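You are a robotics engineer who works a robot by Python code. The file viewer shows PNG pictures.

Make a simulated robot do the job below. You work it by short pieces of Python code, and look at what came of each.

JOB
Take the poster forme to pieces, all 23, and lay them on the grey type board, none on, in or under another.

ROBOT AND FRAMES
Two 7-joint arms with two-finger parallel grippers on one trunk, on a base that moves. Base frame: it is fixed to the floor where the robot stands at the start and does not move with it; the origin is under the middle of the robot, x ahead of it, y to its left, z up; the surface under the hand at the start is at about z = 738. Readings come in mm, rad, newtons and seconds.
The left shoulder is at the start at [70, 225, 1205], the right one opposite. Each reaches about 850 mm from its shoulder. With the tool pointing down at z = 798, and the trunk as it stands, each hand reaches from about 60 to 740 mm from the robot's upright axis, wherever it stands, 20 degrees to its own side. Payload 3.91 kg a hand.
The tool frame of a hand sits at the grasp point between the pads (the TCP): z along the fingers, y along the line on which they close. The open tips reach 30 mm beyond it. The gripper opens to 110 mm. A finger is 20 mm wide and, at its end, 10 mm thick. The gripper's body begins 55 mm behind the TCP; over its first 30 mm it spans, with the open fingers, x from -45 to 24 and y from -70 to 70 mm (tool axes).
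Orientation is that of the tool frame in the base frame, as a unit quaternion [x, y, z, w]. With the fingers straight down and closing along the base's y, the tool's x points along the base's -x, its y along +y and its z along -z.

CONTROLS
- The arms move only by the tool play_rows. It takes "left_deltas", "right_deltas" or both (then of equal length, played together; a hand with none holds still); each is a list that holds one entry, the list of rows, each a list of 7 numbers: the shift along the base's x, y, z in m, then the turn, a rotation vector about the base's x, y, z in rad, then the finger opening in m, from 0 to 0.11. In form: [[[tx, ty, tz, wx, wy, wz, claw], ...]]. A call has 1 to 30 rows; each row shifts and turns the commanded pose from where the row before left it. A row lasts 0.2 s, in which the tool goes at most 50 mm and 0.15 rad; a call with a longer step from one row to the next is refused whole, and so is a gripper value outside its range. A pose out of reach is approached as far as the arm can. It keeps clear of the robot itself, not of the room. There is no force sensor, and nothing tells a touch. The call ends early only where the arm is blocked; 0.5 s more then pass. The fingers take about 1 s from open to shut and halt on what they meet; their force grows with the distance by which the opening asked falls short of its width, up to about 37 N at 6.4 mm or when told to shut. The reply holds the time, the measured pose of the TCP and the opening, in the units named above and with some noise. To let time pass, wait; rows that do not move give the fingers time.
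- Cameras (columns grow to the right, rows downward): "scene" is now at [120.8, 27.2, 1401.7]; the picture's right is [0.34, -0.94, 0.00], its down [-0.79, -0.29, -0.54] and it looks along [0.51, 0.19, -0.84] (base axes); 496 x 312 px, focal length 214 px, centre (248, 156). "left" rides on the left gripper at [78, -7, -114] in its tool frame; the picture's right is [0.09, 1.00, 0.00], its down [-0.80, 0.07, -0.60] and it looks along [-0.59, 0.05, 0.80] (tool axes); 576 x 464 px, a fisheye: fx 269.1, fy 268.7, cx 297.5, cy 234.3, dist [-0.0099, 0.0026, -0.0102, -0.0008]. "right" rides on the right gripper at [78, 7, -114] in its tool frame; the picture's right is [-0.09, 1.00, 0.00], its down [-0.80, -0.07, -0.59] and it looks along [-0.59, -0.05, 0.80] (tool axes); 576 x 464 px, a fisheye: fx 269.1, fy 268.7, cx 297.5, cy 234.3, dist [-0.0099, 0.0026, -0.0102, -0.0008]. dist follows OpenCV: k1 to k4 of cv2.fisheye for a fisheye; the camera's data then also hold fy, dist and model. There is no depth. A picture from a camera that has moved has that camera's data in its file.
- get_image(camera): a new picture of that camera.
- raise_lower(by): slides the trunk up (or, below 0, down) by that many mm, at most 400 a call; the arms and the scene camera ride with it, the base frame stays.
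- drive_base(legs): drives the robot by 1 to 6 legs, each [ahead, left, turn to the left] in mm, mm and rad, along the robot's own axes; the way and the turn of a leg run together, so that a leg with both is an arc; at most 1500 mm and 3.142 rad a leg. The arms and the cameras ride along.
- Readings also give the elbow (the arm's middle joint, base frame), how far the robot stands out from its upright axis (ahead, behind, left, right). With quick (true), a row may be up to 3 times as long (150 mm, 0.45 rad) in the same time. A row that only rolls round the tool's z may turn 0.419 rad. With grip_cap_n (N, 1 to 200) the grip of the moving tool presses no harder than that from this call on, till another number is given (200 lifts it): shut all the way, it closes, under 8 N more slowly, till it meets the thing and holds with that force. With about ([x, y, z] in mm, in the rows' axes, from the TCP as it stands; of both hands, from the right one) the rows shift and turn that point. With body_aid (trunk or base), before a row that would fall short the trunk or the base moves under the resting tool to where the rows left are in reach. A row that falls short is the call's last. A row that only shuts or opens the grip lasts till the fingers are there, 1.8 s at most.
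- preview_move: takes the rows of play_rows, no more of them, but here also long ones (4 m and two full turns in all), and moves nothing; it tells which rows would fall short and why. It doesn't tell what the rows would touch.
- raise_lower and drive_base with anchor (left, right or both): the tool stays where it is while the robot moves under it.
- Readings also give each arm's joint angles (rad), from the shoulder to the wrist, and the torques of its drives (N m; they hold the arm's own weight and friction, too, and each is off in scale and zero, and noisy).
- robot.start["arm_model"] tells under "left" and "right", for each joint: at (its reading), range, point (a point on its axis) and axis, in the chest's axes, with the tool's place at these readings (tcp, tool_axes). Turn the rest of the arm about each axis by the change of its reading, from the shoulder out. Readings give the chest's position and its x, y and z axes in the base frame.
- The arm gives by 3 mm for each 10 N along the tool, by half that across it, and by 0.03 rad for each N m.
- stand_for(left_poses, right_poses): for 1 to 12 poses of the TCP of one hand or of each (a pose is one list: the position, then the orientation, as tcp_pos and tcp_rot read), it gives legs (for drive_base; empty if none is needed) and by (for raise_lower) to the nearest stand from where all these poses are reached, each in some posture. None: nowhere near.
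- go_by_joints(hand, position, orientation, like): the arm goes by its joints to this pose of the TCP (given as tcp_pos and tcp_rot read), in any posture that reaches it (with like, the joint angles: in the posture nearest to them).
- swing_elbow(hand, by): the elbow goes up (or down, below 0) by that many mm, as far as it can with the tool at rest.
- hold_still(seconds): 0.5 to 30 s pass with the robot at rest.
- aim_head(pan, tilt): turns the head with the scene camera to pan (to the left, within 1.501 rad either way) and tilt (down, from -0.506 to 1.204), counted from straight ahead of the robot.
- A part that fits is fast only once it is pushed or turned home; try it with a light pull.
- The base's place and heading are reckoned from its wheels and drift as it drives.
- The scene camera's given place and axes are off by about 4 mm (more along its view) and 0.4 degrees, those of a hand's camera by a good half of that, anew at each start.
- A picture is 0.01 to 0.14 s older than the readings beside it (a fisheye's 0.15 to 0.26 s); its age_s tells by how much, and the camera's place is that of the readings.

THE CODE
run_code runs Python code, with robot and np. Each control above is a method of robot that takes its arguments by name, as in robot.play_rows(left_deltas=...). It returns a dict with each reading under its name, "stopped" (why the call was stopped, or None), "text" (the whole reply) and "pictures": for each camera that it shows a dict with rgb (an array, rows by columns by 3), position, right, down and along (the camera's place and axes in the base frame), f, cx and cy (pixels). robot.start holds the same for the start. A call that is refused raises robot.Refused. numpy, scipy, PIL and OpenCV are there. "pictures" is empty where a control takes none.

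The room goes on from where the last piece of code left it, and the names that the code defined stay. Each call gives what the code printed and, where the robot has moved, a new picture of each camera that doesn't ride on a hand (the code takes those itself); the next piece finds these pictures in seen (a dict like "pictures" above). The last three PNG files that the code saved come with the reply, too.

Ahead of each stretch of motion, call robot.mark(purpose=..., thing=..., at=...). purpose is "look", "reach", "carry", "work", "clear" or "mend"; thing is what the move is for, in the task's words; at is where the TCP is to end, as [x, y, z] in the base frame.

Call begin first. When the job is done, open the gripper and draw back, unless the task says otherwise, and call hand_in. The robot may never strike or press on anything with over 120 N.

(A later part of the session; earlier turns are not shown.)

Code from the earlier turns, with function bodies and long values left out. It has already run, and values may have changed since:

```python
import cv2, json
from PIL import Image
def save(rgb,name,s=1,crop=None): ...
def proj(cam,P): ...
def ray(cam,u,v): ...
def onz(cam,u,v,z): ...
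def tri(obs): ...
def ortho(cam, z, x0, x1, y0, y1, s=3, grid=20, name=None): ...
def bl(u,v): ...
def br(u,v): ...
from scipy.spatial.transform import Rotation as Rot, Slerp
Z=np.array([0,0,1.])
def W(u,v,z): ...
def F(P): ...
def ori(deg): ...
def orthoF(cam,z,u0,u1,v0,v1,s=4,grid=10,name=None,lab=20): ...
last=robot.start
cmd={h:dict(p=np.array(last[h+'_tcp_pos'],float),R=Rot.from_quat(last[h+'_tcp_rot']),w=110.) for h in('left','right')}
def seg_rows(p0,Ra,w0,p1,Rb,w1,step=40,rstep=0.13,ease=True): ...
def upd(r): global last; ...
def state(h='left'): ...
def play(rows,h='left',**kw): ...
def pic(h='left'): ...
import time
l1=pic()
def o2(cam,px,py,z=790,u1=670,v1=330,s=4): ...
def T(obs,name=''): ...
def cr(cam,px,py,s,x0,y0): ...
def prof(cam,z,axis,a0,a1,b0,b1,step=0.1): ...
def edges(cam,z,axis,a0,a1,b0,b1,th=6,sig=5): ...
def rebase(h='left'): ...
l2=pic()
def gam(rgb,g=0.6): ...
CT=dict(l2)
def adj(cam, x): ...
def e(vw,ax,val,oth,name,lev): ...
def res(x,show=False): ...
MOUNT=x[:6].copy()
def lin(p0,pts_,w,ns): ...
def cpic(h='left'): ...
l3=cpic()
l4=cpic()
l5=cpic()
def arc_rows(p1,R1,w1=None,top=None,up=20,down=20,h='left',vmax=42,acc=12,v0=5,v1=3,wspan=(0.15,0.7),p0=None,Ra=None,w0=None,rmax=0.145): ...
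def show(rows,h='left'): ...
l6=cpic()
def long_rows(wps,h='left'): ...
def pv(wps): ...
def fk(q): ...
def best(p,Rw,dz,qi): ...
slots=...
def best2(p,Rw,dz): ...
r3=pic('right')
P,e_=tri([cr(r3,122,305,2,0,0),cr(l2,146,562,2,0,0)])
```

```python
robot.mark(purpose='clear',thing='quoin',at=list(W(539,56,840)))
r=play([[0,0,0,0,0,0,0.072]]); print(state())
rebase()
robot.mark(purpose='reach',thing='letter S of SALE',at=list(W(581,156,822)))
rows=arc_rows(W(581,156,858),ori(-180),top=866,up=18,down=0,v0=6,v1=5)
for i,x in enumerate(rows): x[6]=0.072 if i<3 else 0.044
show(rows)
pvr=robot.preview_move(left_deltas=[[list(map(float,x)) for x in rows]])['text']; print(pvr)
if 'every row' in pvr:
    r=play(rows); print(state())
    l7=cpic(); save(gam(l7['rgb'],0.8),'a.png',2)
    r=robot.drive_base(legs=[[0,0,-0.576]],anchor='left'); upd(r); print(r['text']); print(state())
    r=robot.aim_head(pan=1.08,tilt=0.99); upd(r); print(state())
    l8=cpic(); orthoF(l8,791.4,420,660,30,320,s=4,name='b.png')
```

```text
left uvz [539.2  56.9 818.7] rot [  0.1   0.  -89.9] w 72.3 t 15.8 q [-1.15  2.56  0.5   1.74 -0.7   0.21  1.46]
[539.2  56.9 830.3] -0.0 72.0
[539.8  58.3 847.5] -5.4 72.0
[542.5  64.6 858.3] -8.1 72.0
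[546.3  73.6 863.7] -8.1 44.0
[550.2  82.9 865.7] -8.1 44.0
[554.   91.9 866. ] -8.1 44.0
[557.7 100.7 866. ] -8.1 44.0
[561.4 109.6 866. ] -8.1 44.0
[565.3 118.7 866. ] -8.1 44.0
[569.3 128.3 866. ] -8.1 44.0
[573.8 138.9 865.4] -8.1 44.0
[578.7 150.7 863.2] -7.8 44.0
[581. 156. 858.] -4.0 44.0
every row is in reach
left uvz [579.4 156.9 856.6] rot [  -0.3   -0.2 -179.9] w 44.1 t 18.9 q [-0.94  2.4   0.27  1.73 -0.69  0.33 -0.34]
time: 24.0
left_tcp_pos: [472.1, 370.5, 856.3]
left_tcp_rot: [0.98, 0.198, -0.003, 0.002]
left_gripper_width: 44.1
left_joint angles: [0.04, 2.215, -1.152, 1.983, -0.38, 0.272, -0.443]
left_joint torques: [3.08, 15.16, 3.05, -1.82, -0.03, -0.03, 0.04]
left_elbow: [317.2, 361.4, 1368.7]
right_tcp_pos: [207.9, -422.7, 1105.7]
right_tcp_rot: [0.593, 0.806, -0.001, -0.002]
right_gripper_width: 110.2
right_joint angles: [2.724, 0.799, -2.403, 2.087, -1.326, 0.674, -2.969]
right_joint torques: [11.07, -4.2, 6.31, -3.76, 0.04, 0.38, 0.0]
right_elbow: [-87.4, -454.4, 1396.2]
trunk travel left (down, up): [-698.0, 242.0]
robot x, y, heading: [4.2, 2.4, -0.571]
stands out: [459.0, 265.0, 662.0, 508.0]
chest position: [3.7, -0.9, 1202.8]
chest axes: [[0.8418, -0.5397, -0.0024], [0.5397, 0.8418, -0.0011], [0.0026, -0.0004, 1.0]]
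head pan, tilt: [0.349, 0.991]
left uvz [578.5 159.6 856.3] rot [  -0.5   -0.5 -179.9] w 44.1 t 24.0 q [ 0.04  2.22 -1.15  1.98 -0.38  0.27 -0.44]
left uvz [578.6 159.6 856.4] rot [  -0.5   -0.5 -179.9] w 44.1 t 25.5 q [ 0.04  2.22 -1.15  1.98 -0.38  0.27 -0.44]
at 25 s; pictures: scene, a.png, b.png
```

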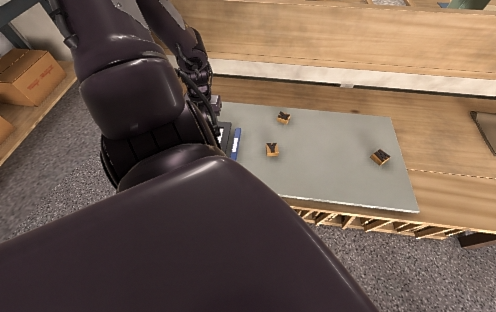

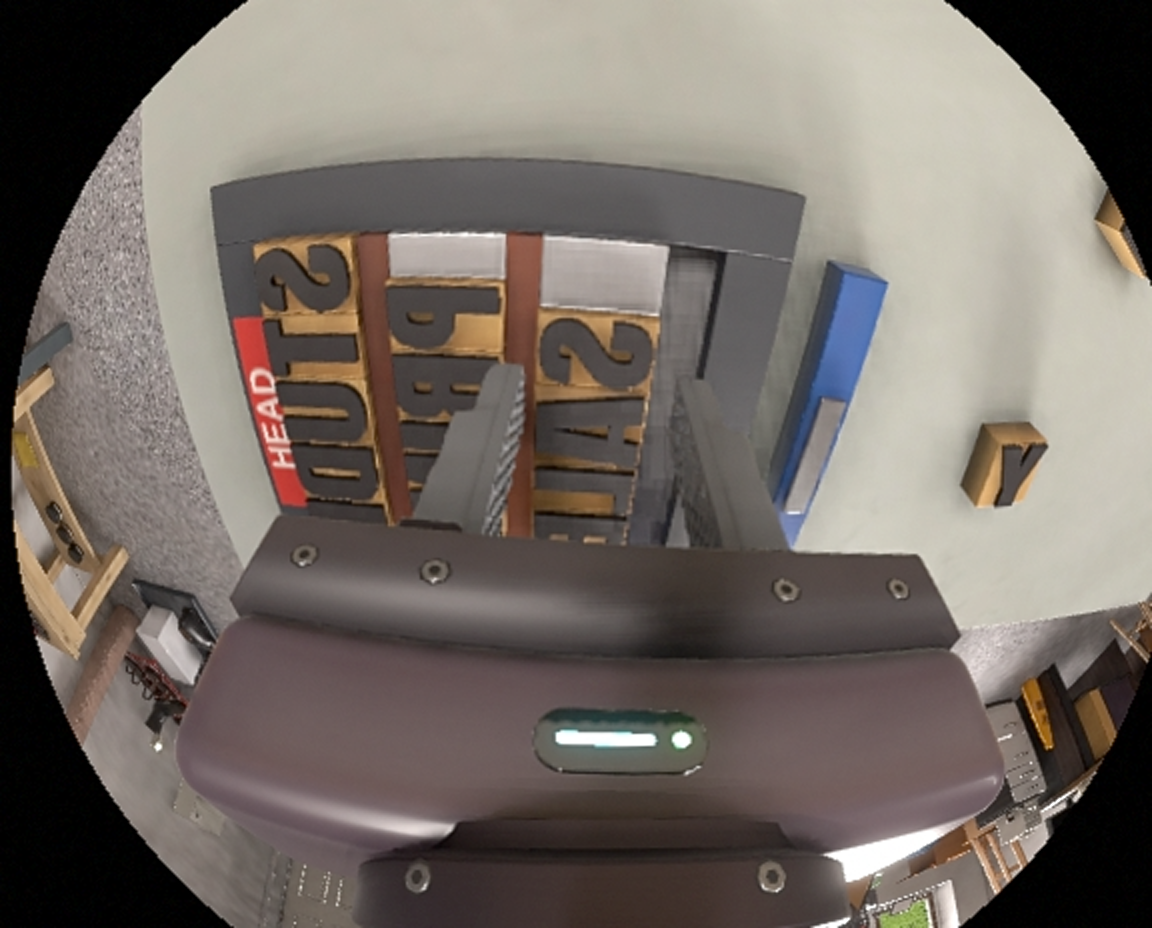

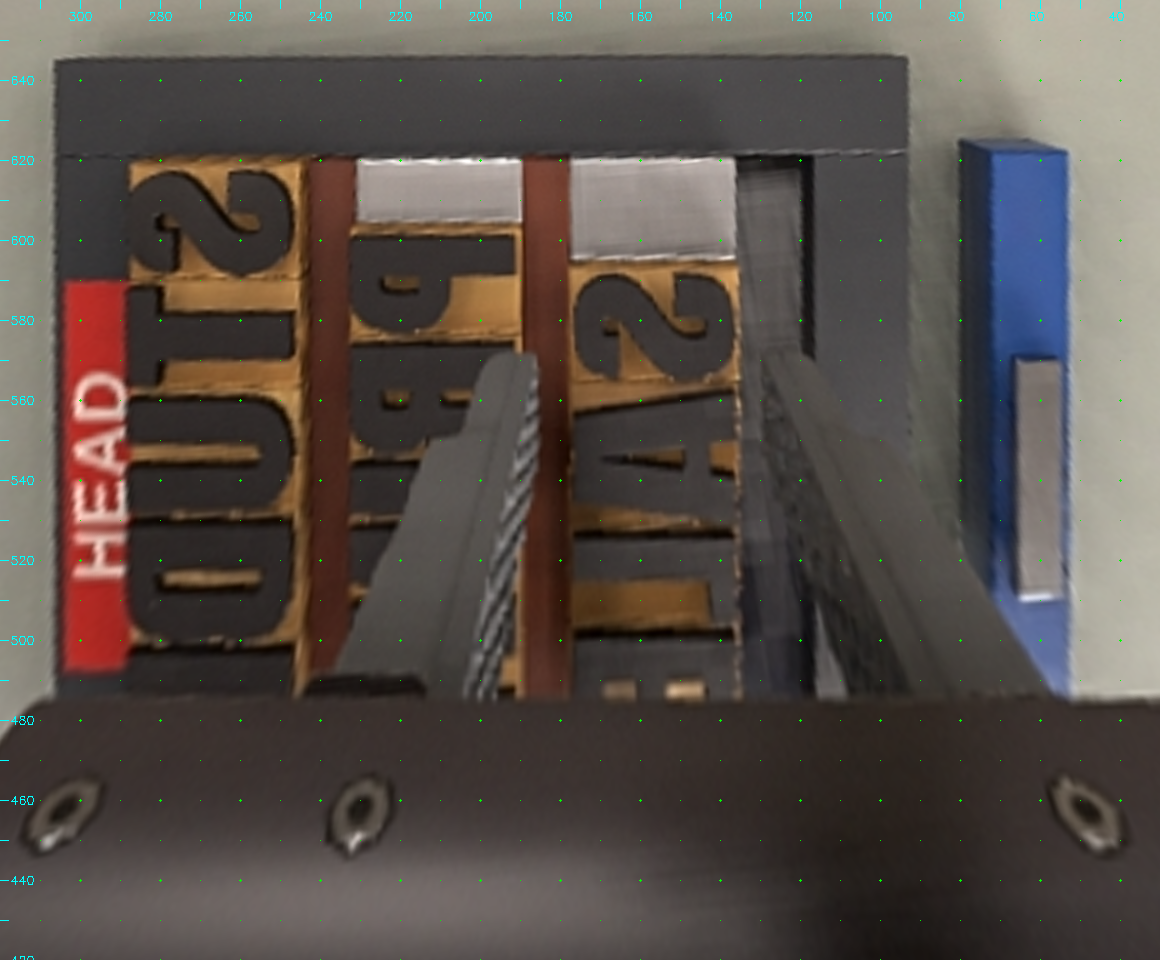

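```python
def rebase(h='left',rot=False):
    cmd[h]['p']=np.array(last[h+'_tcp_pos'],float)
    if rot: cmd[h]['R']=Rot.from_quat(last[h+'_tcp_rot'])
rebase(rot=True)
def pv(wps):
    t=robot.preview_move(left_deltas=[long_rows(wps)])['text']; return t[:150]
for slot in [(420,1),(470,1),(620,1),(470,-75),(620,-75),(538,-130),(682,-15),(735,-15),(735,120),(735,325),(682,325)]:
    print(slot,pv([(581,156,820,-180),(581,156,860,-180),(*slot,860,-180),(*slot,815,-180),(*slot,860,-180),(473,264,860,-180),(473,264,810,-180)]))
CTa=adj(CT,MOUNT)
def toolpose(cam):
    Mw=np.stack([cam['right'],cam['down'],cam['along']],1); Mt=np.stack([CTa['right'],CTa['down'],CTa['along']],1)
    Rt=Mw@Mt.T; return cam['position']-Rt@CTa['position'],Rt
for cam in (l3,l4,l5,l6,l7,l8): print(F(toolpose(cam)[0]).round(1))
```

```text
(420, 1) every row is in reach
(470, 1) every row is in reach
(620, 1) every row is in reach
(470, -75) every row is in reach
(620, -75) every row is in reach
(538, -130) every row is in reach
(682, -15) every row is in reach
(735, -15) every row is in reach
(735, 120) every row is in reach
(735, 325) every row is in reach
(682, 325) every row is in reach
[537.6 123.4 823.8]
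[537.6 123.5 823.9]
[538.1 123.4 835.6]
[537.9  56.  830.2]
[578.9 157.4 857.2]
[579.4 159.7 856.6]
at 25 s; pictures: scene
```

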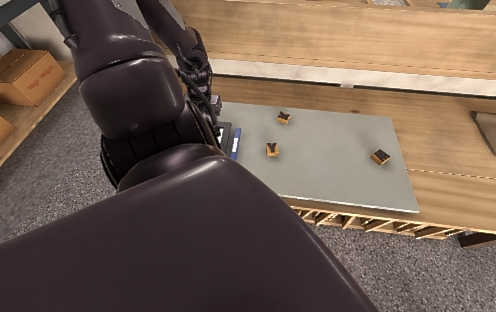

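```python
def overlay(cam,z,w,u0,u1,v0,v1,s=8,name='a.png',g=0.75,extra=None):
    im=gam(orthoF(cam,z,u0,u1,v0,v1,s=s,grid=0),g).copy()
    p,Rt=toolpose(cam); tip=p+Rt[:,2]*30
    px=lambda q:(int(round((v1-F(q)[1])*s*16)),int(round((u1-F(q)[0])*s*16)))
    for sg in(-1,1):
        poly=np.array([px(tip+Rt[:,0]*a+Rt[:,1]*sg*b) for a,b in[(-10,w/2),(10,w/2),(10,w/2+10),(-10,w/2+10)]],np.int32)
        cv2.polylines(im,[poly],True,(0,255,0),1,cv2.LINE_AA,4)
    for x in range(int(np.ceil(u0/5))*5,int(u1),5):
        r_=int((u1-x)*s); cv2.line(im,(0,r_),(8,r_),(0,255,255),1)
        if x%10==0: cv2.putText(im,str(x),(10,r_+4),0,0.4,(0,255,255),1)
    for y in range(int(np.ceil(v0/5))*5,int(v1),5):
        c_=int((v1-y)*s); cv2.line(im,(c_,0),(c_,8),(0,255,255),1)
        if y%10==0: cv2.putText(im,str(y),(c_-12,20),0,0.4,(0,255,255),1)
    if name: Image.fromarray(im).save(name)
    rv=np.degrees((Rot.from_matrix(Rt)*ori(-180).inv()).as_rotvec())
    print('tcp',F(p).round(2),'tip',F(tip).round(2),'rot err',rv.round(2),'cmd',F(cmd['left']['p']).round(1))
    return im
c=cmd['left']
rows=seg_rows(c['p'],c['R'],44,W(582,157,837),ori(-180),44,step=14)
r=play(rows); print(state())
h1=cpic(); overlay(h1,795.5,44.1,540,630,110,205)
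print(edges(h1,795.5,'v',125,200,590,594)); print(edges(h1,791.4,'v',125,200,600,615)); print(edges(h1,795.5,'u',540,630,138,141))
```

```text
left uvz [581.7 157.5 837. ] rot [   0.2   -0.3 -180. ] w 44.1 t 26.4 q [ 0.02  2.15 -1.14  1.94 -0.38  0.24 -0.45]
tcp [582.59 158.81 834.97] tip [582.64 158.65 804.97] rot err [-0.24 -0.21  0.07] cmd [582. 157. 837.]
[(133.2, 15), (136.8, 77), (140.7, 39), (152.5, 74), (160.9, 28), (174.0, 32), (177.6, 52), (187.7, 14), (189.4, 97), (191.1, 31), (195.5, 8)]
[(136.8, 84), (138.6, 7), (177.4, 63), (188.2, 11), (189.7, 103), (191.3, 21)]
[(543.7, 43), (546.1, 62), (552.3, 22), (558.9, 7), (563.6, 37), (566.0, 62), (568.2, 26), (569.8, 21), (590.3, 34), (595.3, 32), (597.0, 100), (598.3, 59), (600.8, 10), (610.5, 7), (616.8, 6), (619.4, 11), (621.4, 115), (623.6, 17)]
at 26 s; pictures: scene, a.png
```

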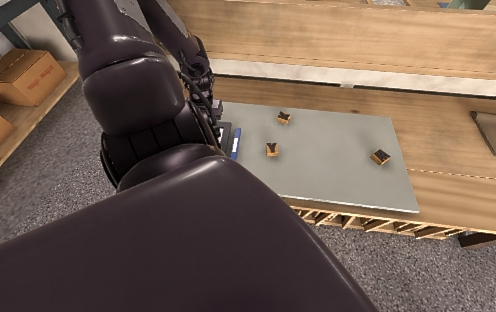

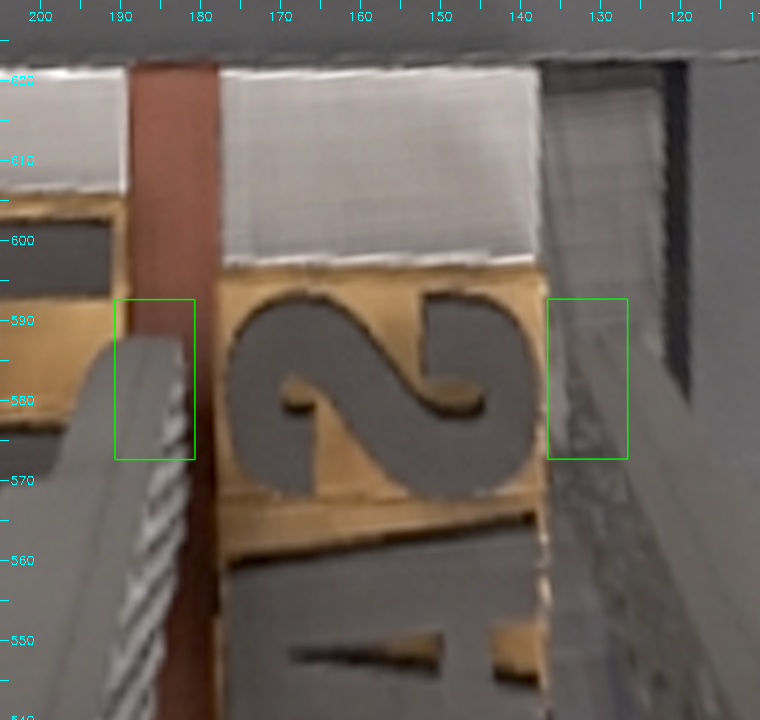

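```python
for i in range(2):
    h1=cpic(); overlay(h1,795.5,44.1,540,630,110,205); print(h1['age_s'])
print(edges(h1,795.5,'v',125,200,590,594)); print(edges(h1,791.4,'v',125,200,600,615))
print(F(toolpose(adj(dict(seen['scene']),np.zeros(6)))[0]) if False else '')
print(last['text'])
```

```text
tcp [582.59 158.81 834.97] tip [582.64 158.65 804.97] rot err [-0.24 -0.21  0.07] cmd [582. 157. 837.]
0.199
tcp [582.59 158.81 834.97] tip [582.64 158.65 804.97] rot err [-0.24 -0.21  0.07] cmd [582. 157. 837.]
0.199
[(133.3, 15), (136.8, 80), (140.7, 41), (152.5, 76), (157.9, 6), (161.0, 29), (174.0, 33), (177.6, 53), (187.7, 15), (189.4, 101), (191.1, 32), (195.6, 9)]
[(136.8, 87), (138.6, 8), (177.4, 65), (188.2, 11), (189.7, 106), (191.2, 22)]

time: 26.4
left_tcp_pos: [475.8, 369.8, 837.0]
left_tcp_rot: [0.98, 0.197, 0.001, 0.002]
left_gripper_width: 44.1
left_joint angles: [0.019, 2.15, -1.14, 1.944, -0.38, 0.236, -0.449]
left_joint torques: [3.35, 15.52, 3.0, -1.22, -0.03, -0.16, 0.09]
left_elbow: [327.4, 369.4, 1353.6]
right_tcp_pos: [207.7, -422.8, 1105.6]
right_tcp_rot: [0.593, 0.806, -0.001, -0.002]
right_gripper_width: 110.2
right_joint angles: [2.724, 0.799, -2.405, 2.089, -1.326, 0.674, -2.971]
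right_joint torques: [11.37, -3.71, 6.41, -3.74, 0.04, 0.39, 0.03]
right_elbow: [-89.2, -457.4, 1395.1]
left joints allow a turn about the tool's z of: [2.967, -3.665]
trunk travel left (down, up): [-698.0, 242.0]
robot x, y, heading: [4.2, 2.4, -0.571]
stands out: [459.0, 265.0, 663.0, 508.0]
chest position: [3.7, -0.9, 1202.9]
chest axes: [[0.8419, -0.5396, -0.0024], [0.5396, 0.8419, -0.001], [0.0025, -0.0004, 1.0]]
head pan, tilt: [1.079, 0.991]
at 26 s; pictures: a.png
```

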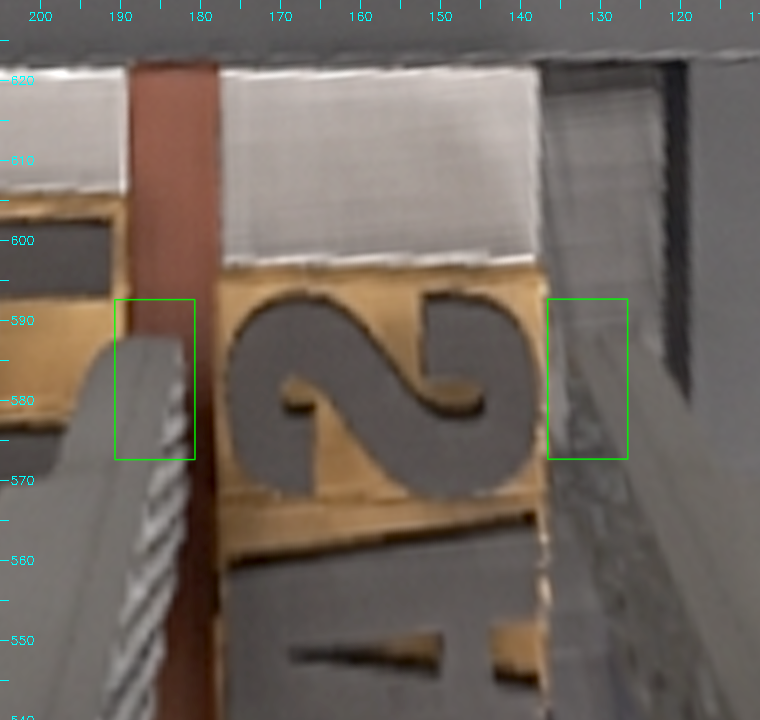

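```python
r=robot.hold_still(seconds=0.5); upd(r); print(state())
h1=cpic(); overlay(h1,795.5,44.1,540,630,110,205,name=None)
print(edges(h1,795.5,'v',125,200,590,594)); print(edges(h1,791.4,'v',125,240,607,617))
```

```text
left uvz [581.9 157.  837.1] rot [   0.4   -0.3 -180. ] w 44.1 t 26.9 q [ 0.02  2.15 -1.14  1.94 -0.38  0.23 -0.45]
tcp [582.76 158.3  834.93] tip [582.83 158.14 804.93] rot err [-0.23 -0.24  0.08] cmd [582. 157. 837.]
[(132.9, 11), (136.6, 80), (140.6, 40), (152.3, 70), (156.5, 6), (160.2, 31), (174.2, 39), (177.4, 60), (184.9, 6), (188.9, 88), (190.7, 24), (195.2, 12)]
[(132.7, 8), (136.8, 92), (143.5, 8), (146.5, 6), (177.3, 61), (187.7, 12), (189.4, 110), (191.1, 17), (230.0, 81), (238.9, 7)]
at 27 s; pictures: scene
```

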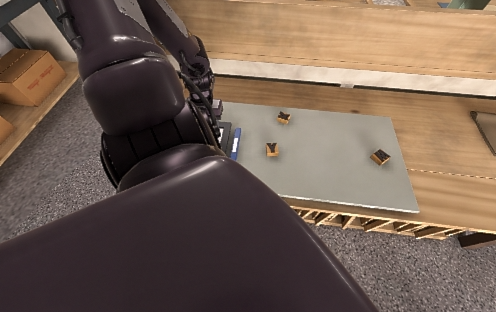

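```python
for n_,cam in(('l1',adj(l1,MOUNT)),('l7',l7),('l8',l8),('h1',h1)):
    out=[]
    for b0,b1 in((630,640),(600,612),(560,572),(520,530)):
        a=max(edges(cam,786.9,'v',84,97,b0,b1) or [(0,0)],key=lambda t:t[1])[0]; b=max(edges(cam,786.9,'v',306.5,316,b0,b1) or [(0,0)],key=lambda t:t[1])[0]
        Hc=cam['position'][2]-786.9
        out.append((a,b,round(b-a,1),round(Hc*219.4/(b-a+1e-9)-Hc,1)))
    print(n_,F(toolpose(cam)[0]).round(1),out)
    print('   far',edges(cam,786.9,'u',610,655,95,110),edges(cam,786.9,'u',610,655,295,305), 'red',edges(cam,786.9,'u',575,600,298,305))
```

```text
l1 [537.  125.4 891.1] [(91.0, 311.0, 220.0, np.float64(-0.6)), (90.2, 311.0, 220.8, np.float64(-1.4)), (90.4, 310.8, 220.4, np.float64(-1.0)), (90.6, 310.6, 220.0, np.float64(-0.6))]
   far [(645.3, 49)] [(619.0, 9), (621.5, 6), (645.1, 47)] red [(588.3, 29)]
l7 [578.9 157.4 857.2] [(92.3, 312.1, 219.8, np.float64(-0.3)), (92.2, 312.1, 219.9, np.float64(-0.4)), (92.1, 312.0, 219.9, np.float64(-0.4)), (0, 307.3, 307.3, np.float64(-51.7))]
   far [(619.6, 30), (620.9, 25), (643.6, 10), (645.3, 62)] [(619.3, 8), (644.3, 74)] red [(586.7, 52)]
l8 [579.4 159.7 856.6] [(90.9, 310.0, 219.1, np.float64(0.2)), (90.8, 310.0, 219.2, np.float64(0.2)), (0, 310.0, 310.0, np.float64(-52.6)), (0, 310.0, 310.0, np.float64(-52.6))]
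   far [(620.6, 27), (621.9, 22), (644.5, 9), (646.2, 55)] [(619.1, 7), (620.4, 8), (645.3, 75)] red [(588.0, 50)]
h1 [582.8 158.3 834.9] [(92.1, 308.3, 216.2, np.float64(2.4)), (92.0, 308.3, 216.3, np.float64(2.3)), (91.4, 308.1, 216.7, np.float64(2.0)), (0, 308.1, 308.1, np.float64(-45.8))]
   far [(620.9, 31), (622.2, 23), (644.6, 13), (646.3, 62)] [(619.3, 9), (620.6, 10), (645.3, 76)] red [(588.6, 54)]
at 27 s; pictures: none, as the robot has not moved
```

```python
def fromtcp(cam,p,Rt):
    c=dict(cam)
    for k in('right','down','along'): c[k]=Rt@CTa[k]
    c['position']=p+Rt@CTa['position']; return c
def cpic():
    time.sleep(0.3); q=pic('left')
    return fromtcp(q,np.array(last['left_tcp_pos'],float),Rot.from_quat(last['left_tcp_rot']).as_matrix())
def rr(f,rv): return W(*f),(Rot.from_rotvec(np.radians(rv))*ori(0)).as_matrix()
h1=cpic()
V_={'l1':fromtcp(l1,*rr((536,125.9,890.9),(0,0,-0.1))),'l7':fromtcp(l7,*rr((579.4,156.9,856.6),(-.3,-.2,-179.9))),'l8':fromtcp(l8,*rr((578.6,159.6,856.4),(-.5,-.5,-179.9))),'h1':h1}
for n_,cam in V_.items():
    out=[]
    for b0,b1 in((630,640),(600,612)):
        a=max(edges(cam,786.9,'v',84,97,b0,b1) or [(0,0)],key=lambda t:t[1])[0]; b=max(edges(cam,786.9,'v',306.5,316,b0,b1) or [(0,0)],key=lambda t:t[1])[0]
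        Hc=cam['position'][2]-786.9
        out.append((a,b,round(b-a,1),round(float(Hc*219.4/(b-a+1e-9)-Hc),1)))
    print(n_,out,'red',edges(cam,786.9,'u',575,600,298,305),[e_ for e_ in edges(cam,791.4,'v',125,240,607,617) if e_[1]>40])
overlay(h1,795.5,44.1,540,630,110,205)
print(edges(h1,795.5,'v',125,200,590,594))
```

```text
l1 [(91.3, 310.6, 219.3, 0.1), (90.5, 310.6, 220.1, -0.7)] red [(586.6, 29)] [(136.4, 101), (177.5, 114)]
l7 [(92.3, 311.6, 219.3, 0.1), (92.1, 311.5, 219.4, -0.0)] red [(587.3, 53)] [(137.4, 113), (178.4, 72), (190.9, 104), (231.9, 87)]
l8 [(91.2, 310.2, 219.0, 0.3), (91.1, 310.3, 219.2, 0.2)] red [(586.9, 50)] [(136.3, 99), (177.4, 66), (189.5, 117), (230.7, 87)]
h1 [(89.7, 309.0, 219.3, 0.1), (89.7, 309.0, 219.3, 0.1)] red [(586.8, 53)] [(135.1, 98), (176.1, 64), (188.5, 110), (229.6, 86)]
tcp [581.87 157.02 837.1 ] tip [581.96 156.88 807.1 ] rot err [-0.18 -0.27  0.03] cmd [582. 157. 837.]
[(131.6, 9), (135.0, 72), (140.5, 31), (146.1, 11), (150.8, 56), (154.8, 9), (161.2, 21), (164.7, 6), (167.9, 11), (170.9, 20), (176.4, 61), (184.0, 8), (187.8, 87), (189.6, 66)]
at 27 s; pictures: a.png
```

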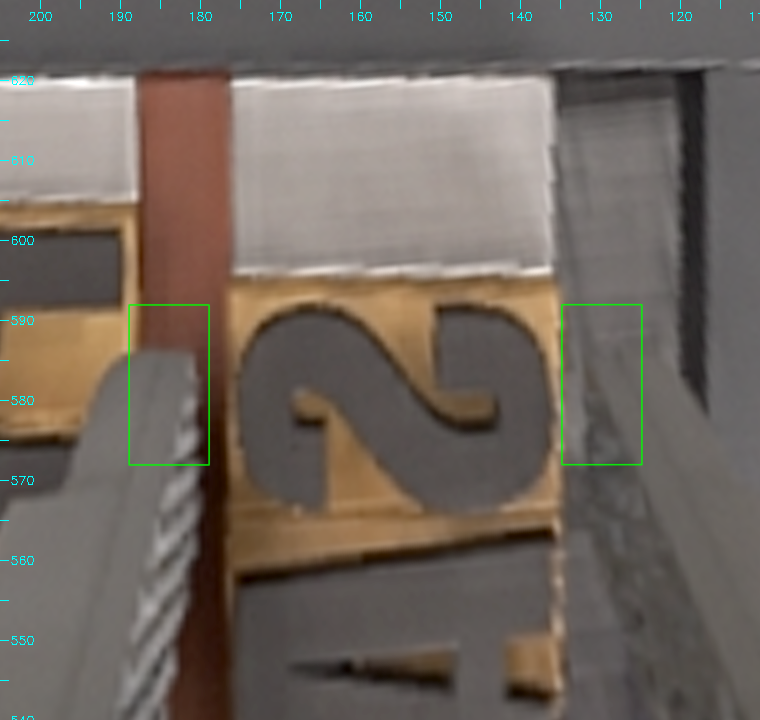

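```python
def descend(du,dv,z1,w,steps=(0.2,0.6,0.85,1.0)):
    z0=last['left_tcp_pos'][2]; dz=z1-z0; rows=[]; prev=0
    for i,s in enumerate(steps):
        d=Z*dz*(s-prev)+(W(du,dv,0) if i==0 else 0); prev=s
        rows.append(list(d/1000)+[0,0,0,w/1000])
    r=play(rows); print(state(),'cmd',F(cmd['left']['p']).round(1),last['left_joint torques'][:4]); return r
descend(-0.6,-1.7,821.0,44)
g1=cpic(); overlay(g1,795.5,44.1,540,630,110,205);
```

```text
left uvz [583.4 155.7 823.2] rot [ 4.000e-01 -1.000e-01 -1.799e+02] w 44.0 t 27.9 q [ 0.    2.1  -1.13  1.92 -0.38  0.21 -0.45] cmd [581.4 155.3 820.9] [1.74, 13.14, 2.7, -0.72]
tcp [583.39 155.73 823.2 ] tip [583.49 155.65 793.2 ] rot err [-0.07 -0.25  0.14] cmd [581.4 155.3 820.9]
at 28 s; pictures: scene, a.png
```

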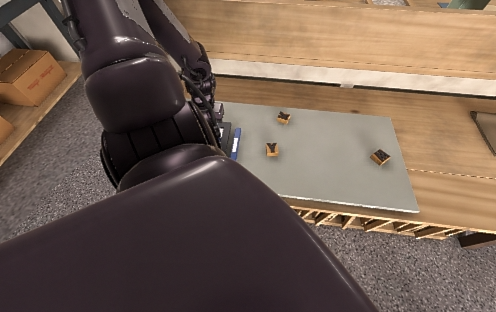

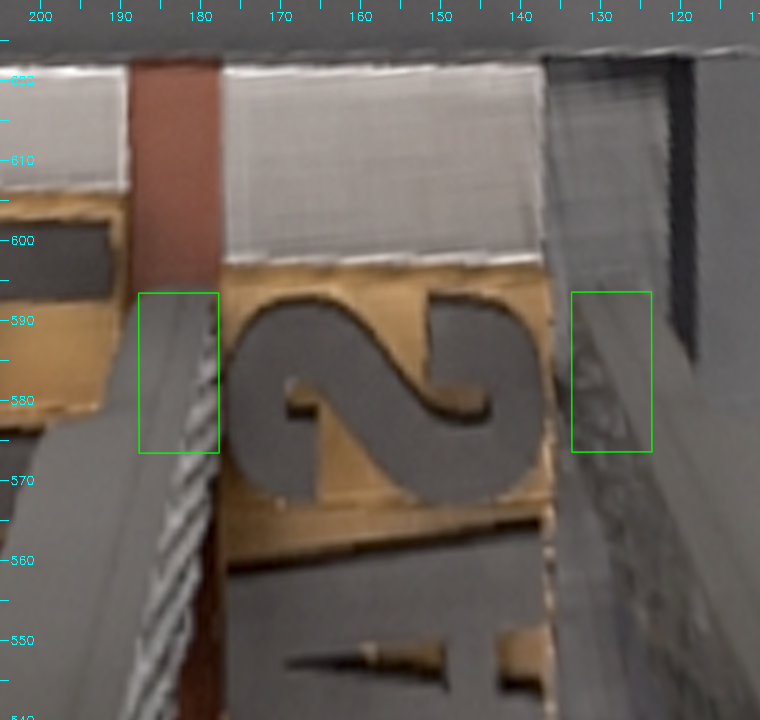

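```python
def zcheck(cam):
    a=max(edges(cam,791.4,'v',131,141,607,617) or [(0,0)],key=lambda t:t[1])[0]; b=max(edges(cam,791.4,'v',225,236,607,617) or [(0,0)],key=lambda t:t[1])[0]
    Hc=cam['position'][2]-791.4; return a,b,round(float(Hc*94.5/(b-a+1e-9)-Hc),1)
print(zcheck(h1),zcheck(g1))
r=play([[0,0,0.001,0,0,0,0.044],[0,0,0,0,0,0,0.032]]); print(state())
robot.mark(purpose='carry',thing='letter S of SALE',at=list(W(620,-75,817)))
r=play([[0,0,d/1000,0,0,0,0.032] for d in (3,5,8)]); print(state(),F(cmd['left']['p']).round(1),last['left_joint torques'][:4])
g2=cpic(); save(gam(g2['rgb'],0.8),'a.png',4,(150,60,450,280))
```

```text
(135.1, 229.6, -0.0) (136.3, 231.1, -0.5)
left uvz [580.  155.2 821.6] rot [   0.2    0.  -179.9] w 40.8 t 29.2 q [ 0.    2.1  -1.12  1.92 -0.39  0.2  -0.45]
left uvz [580.8 154.9 836.7] rot [ 2.000e-01 -1.000e-01 -1.799e+02] w 40.8 t 30.2 q [ 0.02  2.15 -1.13  1.95 -0.39  0.23 -0.44] [581.4 155.3 837.9] [3.15, 14.8, 2.92, -1.46]
at 30 s; pictures: scene, a.png
```

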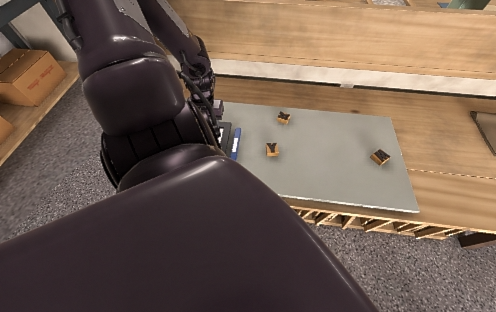

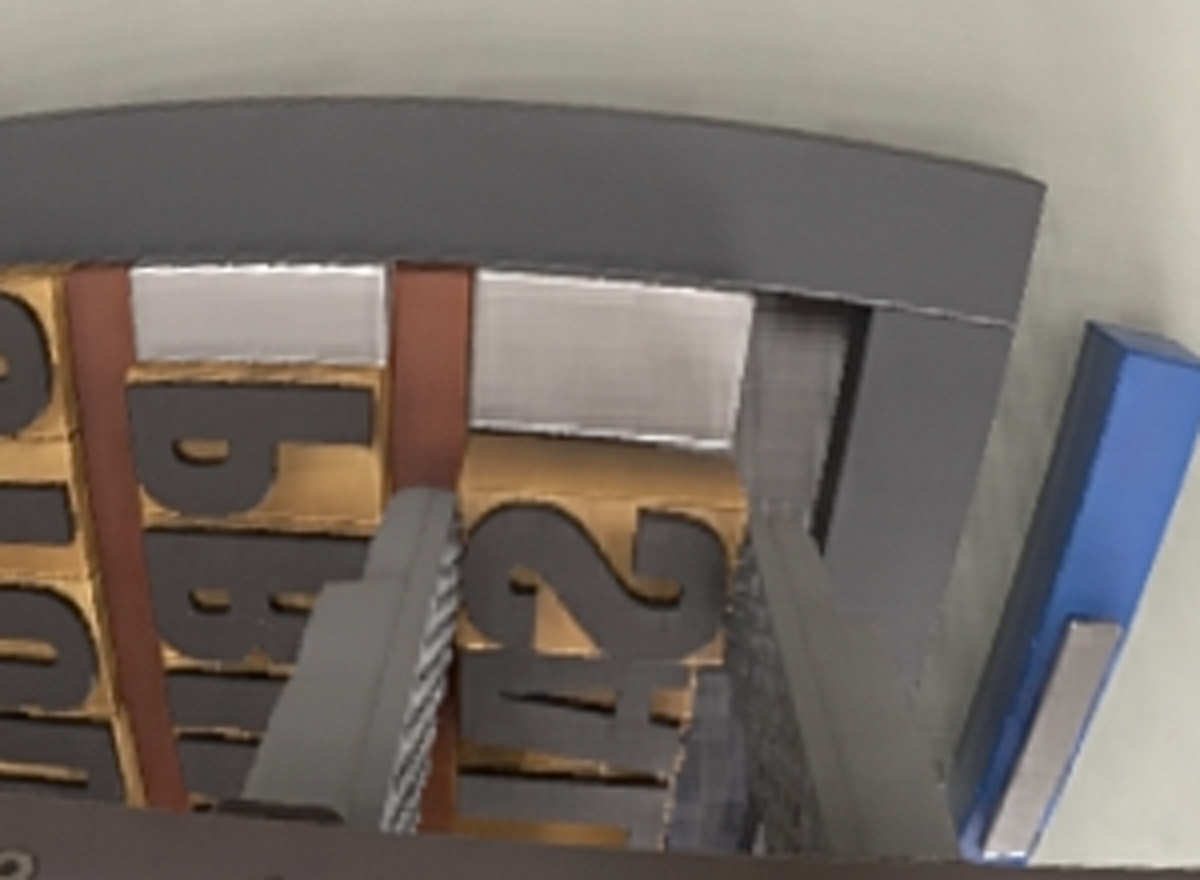

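```python
def fl(rows): return [list(map(float,x)) for x in rows]
def carry(name,u,v,z=816.0,up=28,top=866,down=22):
    robot.mark(purpose='carry',thing=name,at=list(W(u,v,z)))
    rows=arc_rows(W(u,v,z),ori(-180),top=top,up=up,down=down,v0=3,v1=2.5,acc=11,vmax=44)
    r=play(rows); print('placed',len(rows),state(),last['left_joint torques'][:4]); return r
def release(name,w=53):
    robot.mark(purpose='clear',thing=name,at=list(cmd['left']['p']+Z*20))
    play([[0,0,0,0,0,0,w/1000]])
def reach(name,u,v,w=44,z=837,zg=821.5,top=856,up=18,down=6):
    robot.mark(purpose='reach',thing=name,at=list(W(u,v,zg)))
    w0=cmd['left']['w']
    rows=arc_rows(W(u,v,z),ori(-180),top=top,up=up,down=down,v0=6,v1=2,acc=11,vmax=44)
    for i,x in enumerate(rows): x[6]=(w0 if i<3 else w)/1000
    r=play(rows); print('hover',len(rows),state()); return r
carry('letter S of SALE',620,3,up=14)
g3=cpic(); save(gam(g3['rgb'],0.8),'b.png',2)
```

```text
placed 10 left uvz [618.3   2.5 816.8] rot [ 2.000e-01 -1.000e-01 -1.799e+02] w 40.8 t 33.1 q [-0.49  1.9  -0.22  1.76 -0.8   0.15 -0.3 ] [7.87, 12.65, 5.58, -0.09]
at 33 s; pictures: scene, b.png
```

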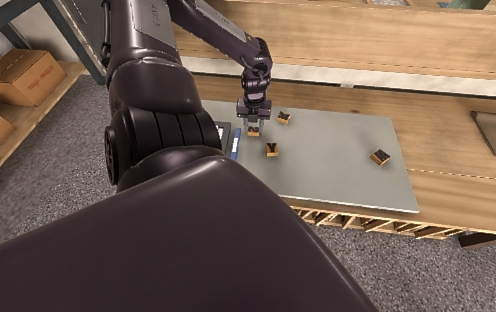

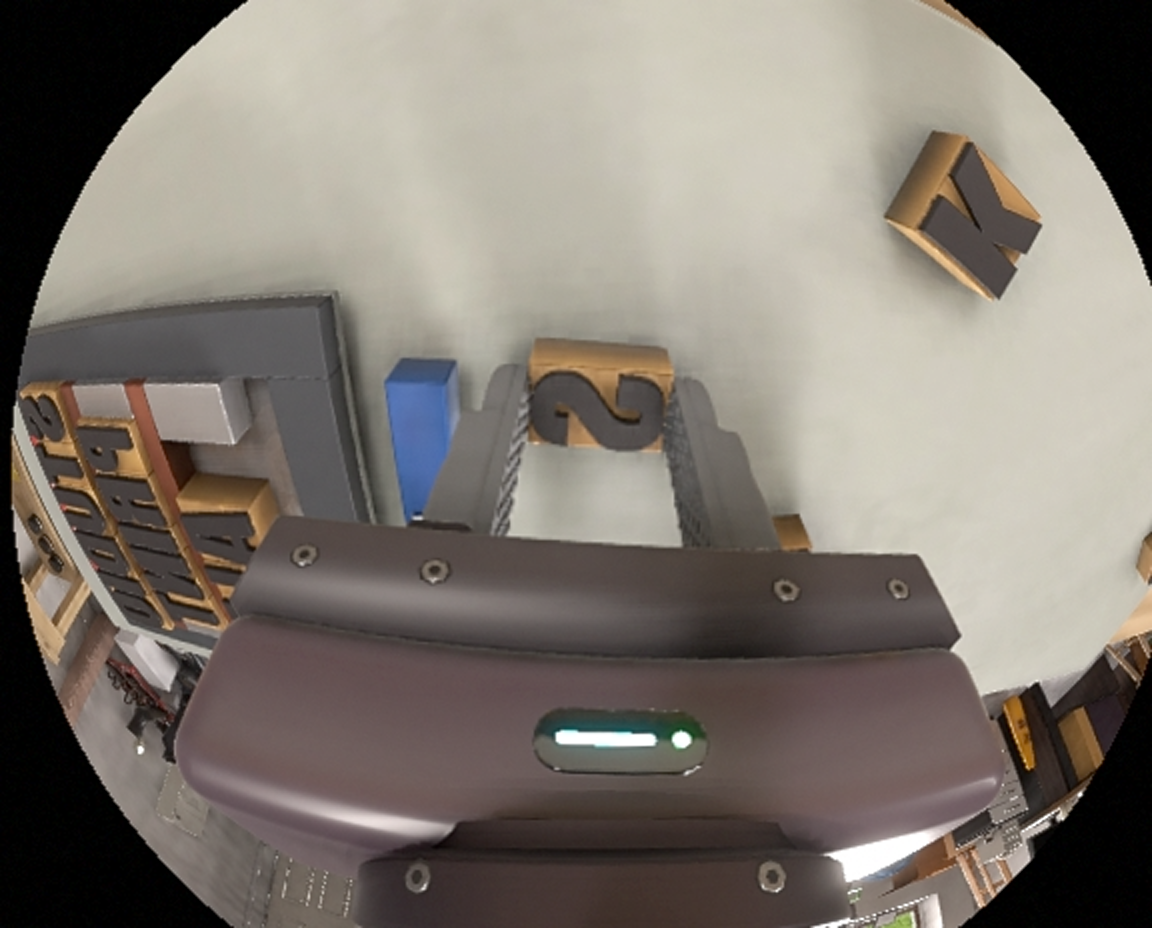

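```python
def redspan(cam,z,v0,v1,b0,b1):
    a,o=prof(cam,z,'v',v0,v1,b0,b1); rg=o[:,0]/(o[:,1]+1); gb=o[:,1]/(o[:,2]+1)
    m=(rg>1.33)&(gb<1.45)
    idx=np.where(m)[0]
    if len(idx)==0: return None
    runs=np.split(idx,np.where(np.diff(idx)>3)[0]+1); k=max(runs,key=len)
    return round(a[k[0]],1),round(a[k[-1]],1)
def look(w=44.1,z=795.5):
    global h1
    h1=cpic(); p=F(toolpose(h1)[0])
    overlay(h1,z,w,p[0]-35,p[0]+45,p[1]-48,p[1]+48)
    print('red',redspan(h1,791.4,p[1]+12,p[1]+45,p[0]+10,p[0]+22),'edges',[e_ for e_ in edges(h1,791.4,'v',p[1]+12,p[1]+45,p[0]+10,p[0]+22) if e_[1]>15])
    print('letter',[e_ for e_ in edges(h1,795.5,'v',p[1]-27,p[1]+27,p[0]+6,p[0]+10) if e_[1]>25])
release('letter S of SALE')
reach('letter A of SALE',549.5,155.4)
look()
```

```text
hover 10 left uvz [546.2 154.7 837.7] rot [   0.     0.  -179.9] w 43.7 t 36.9 q [ 0.04  2.2  -1.19  2.07 -0.35  0.16 -0.43]
tcp [546.21 154.7  837.7 ] tip [546.21 154.7  807.7 ] rot err [-0.    0.    0.14] cmd [549.5 155.4 837. ]
red (np.float64(177.2), np.float64(186.9)) edges [(175.9, 36), (188.3, 44), (190.2, 46)]
letter [(135.4, 34), (176.4, 31)]
at 37 s; pictures: scene, a.png
```

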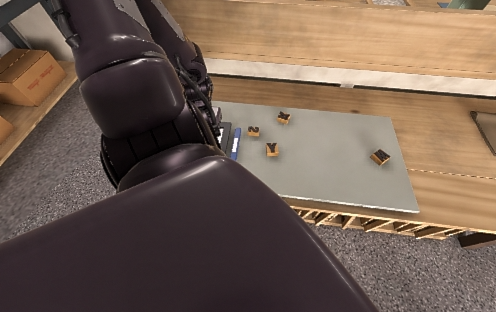

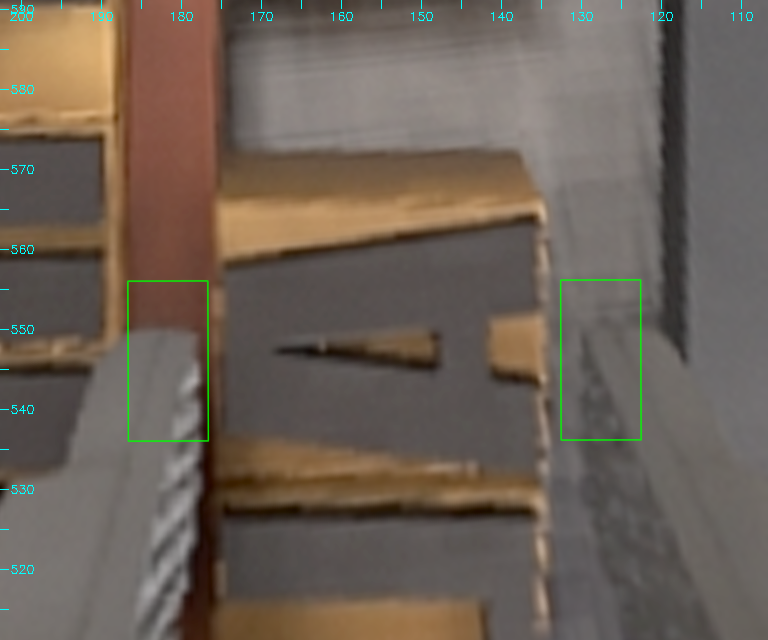

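```python
def descend(du,dv,z1,w,steps=(0.25,0.62,0.87,1.0)):
    z0=cmd['left']['p'][2]; dz=z1-z0; rows=[]; prev=0
    for i,s in enumerate(steps):
        d=Z*dz*(s-prev)+(W(du,dv,0) if i==0 else 0); prev=s
        rows.append(list(d/1000)+[0,0,0,w/1000])
    r=play(rows); print('down',state(),'cmd',F(cmd['left']['p']).round(1),last['left_joint torques'][:4]); return r
def close(w=32):
    play([[0,0,0,0,0,0,w/1000]]); print('closed',state())
    return last['left_gripper_width']
descend(0,0,821.5,44)
if last['left_tcp_pos'][2]<824.5: close()
g1=cpic(); save(gam(g1['rgb'],0.8),'a.png',4,(150,60,450,280))
```

```text
down left uvz [548.2 155.  822.5] rot [   0.     0.  -179.9] w 43.7 t 37.9 q [ 0.02  2.14 -1.18  2.04 -0.35  0.14 -0.44] cmd [549.5 155.4 821.5] [2.16, 14.28, 3.13, -0.84]
closed left uvz [547.2 157.1 822.6] rot [  -0.2   -0.  -179.9] w 41.0 t 38.7 q [ 0.02  2.14 -1.19  2.04 -0.35  0.14 -0.44]
at 39 s; pictures: scene, a.png
```

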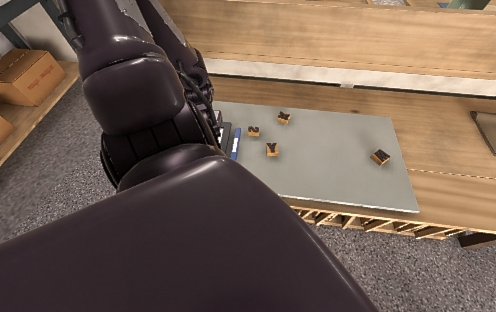

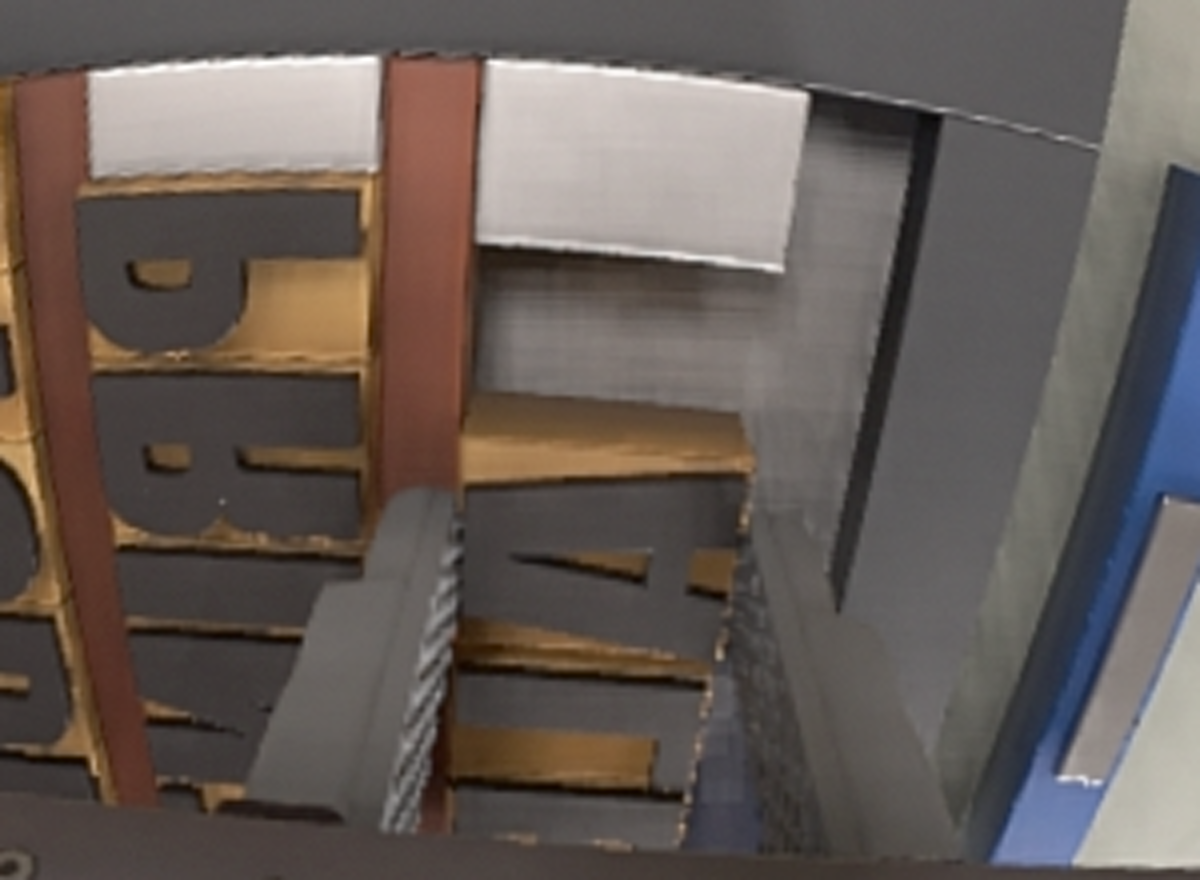

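```python
carry('letter A of SALE',565,3,z=816.3)
g3=cpic(); save(gam(g3['rgb'],0.8),'b.png',1.5)
if last['left_gripper_width']>38:
    release('letter A of SALE')
    reach('letter L of SALE',521.5,155.4)
    look()
```

```text
placed 10 left uvz [564.4   2.5 818. ] rot [   0.     0.  -179.9] w 41.0 t 41.1 q [-0.31  1.9  -0.4   1.96 -0.79  0.05 -0.21] [6.98, 12.94, 5.55, 0.57]
hover 10 left uvz [519.6 154.5 837.8] rot [-5.000e-01 -1.000e-01 -1.799e+02] w 43.9 t 44.1 q [ 0.05  2.22 -1.23  2.15 -0.31  0.11 -0.42]
tcp [519.56 154.47 837.8 ] tip [519.38 154.5  807.8 ] rot err [-0.07  0.34  0.14] cmd [521.5 155.4 837. ]
red (np.float64(176.9), np.float64(187.0)) edges [(188.7, 36), (190.5, 47)]
letter [(135.4, 27), (136.8, 54)]
at 44 s; pictures: scene, b.png, a.png
```

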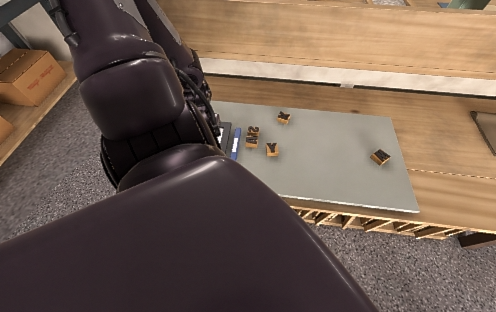

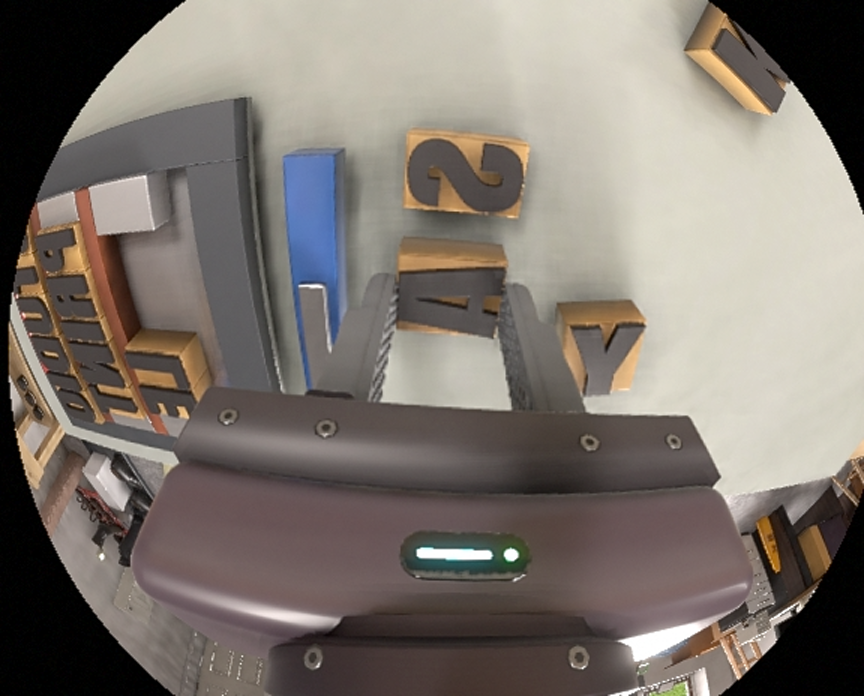

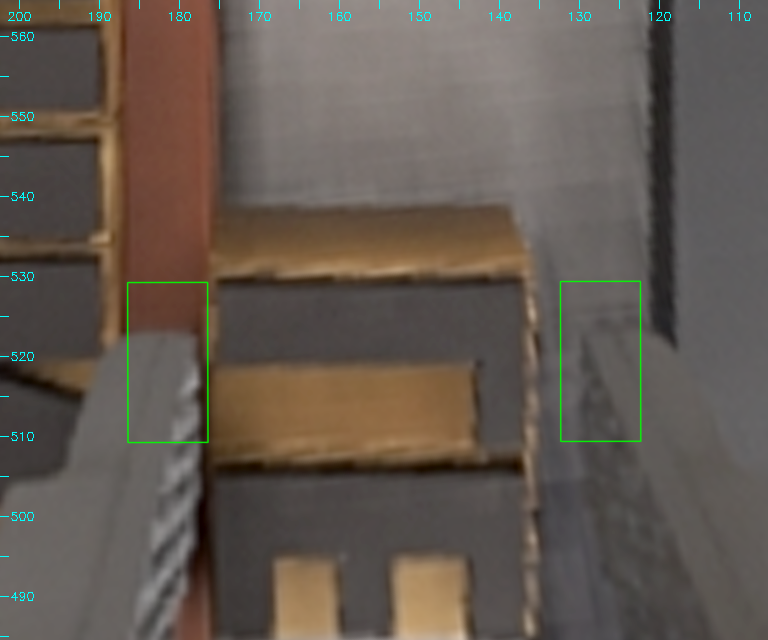

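```python
def grab(du=0,dv=0,z=821.5,w=44,wc=32,zmax=824.8,ok=(38,43)):
    descend(du,dv,z,w)
    if last['left_tcp_pos'][2]>zmax or last.get('stopped'): print('NOT DOWN'); return False
    ww=close(wc); return ok[0]<ww<ok[1]
def move(name,u,v,z=816.3,wr=53,wmin=38,**kw):
    global g3
    carry(name,u,v,z=z,**kw)
    g3=cpic(); save(gam(g3['rgb'],0.8),'b.png',1.5)
    if last['left_gripper_width']>wmin and not last.get('stopped'):
        release(name,wr); return True
    print('CHECK'); return False
if grab(0.5,0.4) and move('letter L of SALE',517,3):
    reach('letter E of SALE',496,155.6); look()
```

```text
down left uvz [520.5 154.9 822.1] rot [-4.000e-01 -1.000e-01 -1.799e+02] w 43.9 t 45.3 q [ 0.03  2.17 -1.23  2.12 -0.31  0.08 -0.43] cmd [522.  155.8 821.5] [1.66, 13.38, 2.57, -0.47]
closed left uvz [520.4 154.5 822.2] rot [   0.3    0.4 -179.9] w 41.0 t 46.0 q [ 0.03  2.17 -1.23  2.12 -0.31  0.07 -0.43]
placed 10 left uvz [515.    3.  818.1] rot [ 4.000e-01  1.000e-01 -1.799e+02] w 41.0 t 48.3 q [-0.25  1.93 -0.49  2.12 -0.74 -0.06 -0.12] [4.82, 10.96, 4.77, 0.59]
hover 9 left uvz [495.2 155.3 835.9] rot [ 4.000e-01  1.000e-01 -1.799e+02] w 43.6 t 51.8 q [ 0.02  2.25 -1.27  2.22 -0.25  0.04 -0.42]
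tcp [495.2  155.33 835.9 ] tip [495.32 155.31 805.9 ] rot err [ 0.05 -0.22  0.14] cmd [496.  155.6 837. ]
red (np.float64(177.6), np.float64(187.1)) edges [(174.3, 20), (175.7, 18), (188.4, 63), (190.1, 52)]
letter [(134.1, 29), (135.4, 37), (143.3, 39), (151.5, 44), (159.6, 38), (166.9, 51), (174.0, 33), (175.4, 40)]
at 52 s; pictures: scene, b.png, a.png
```

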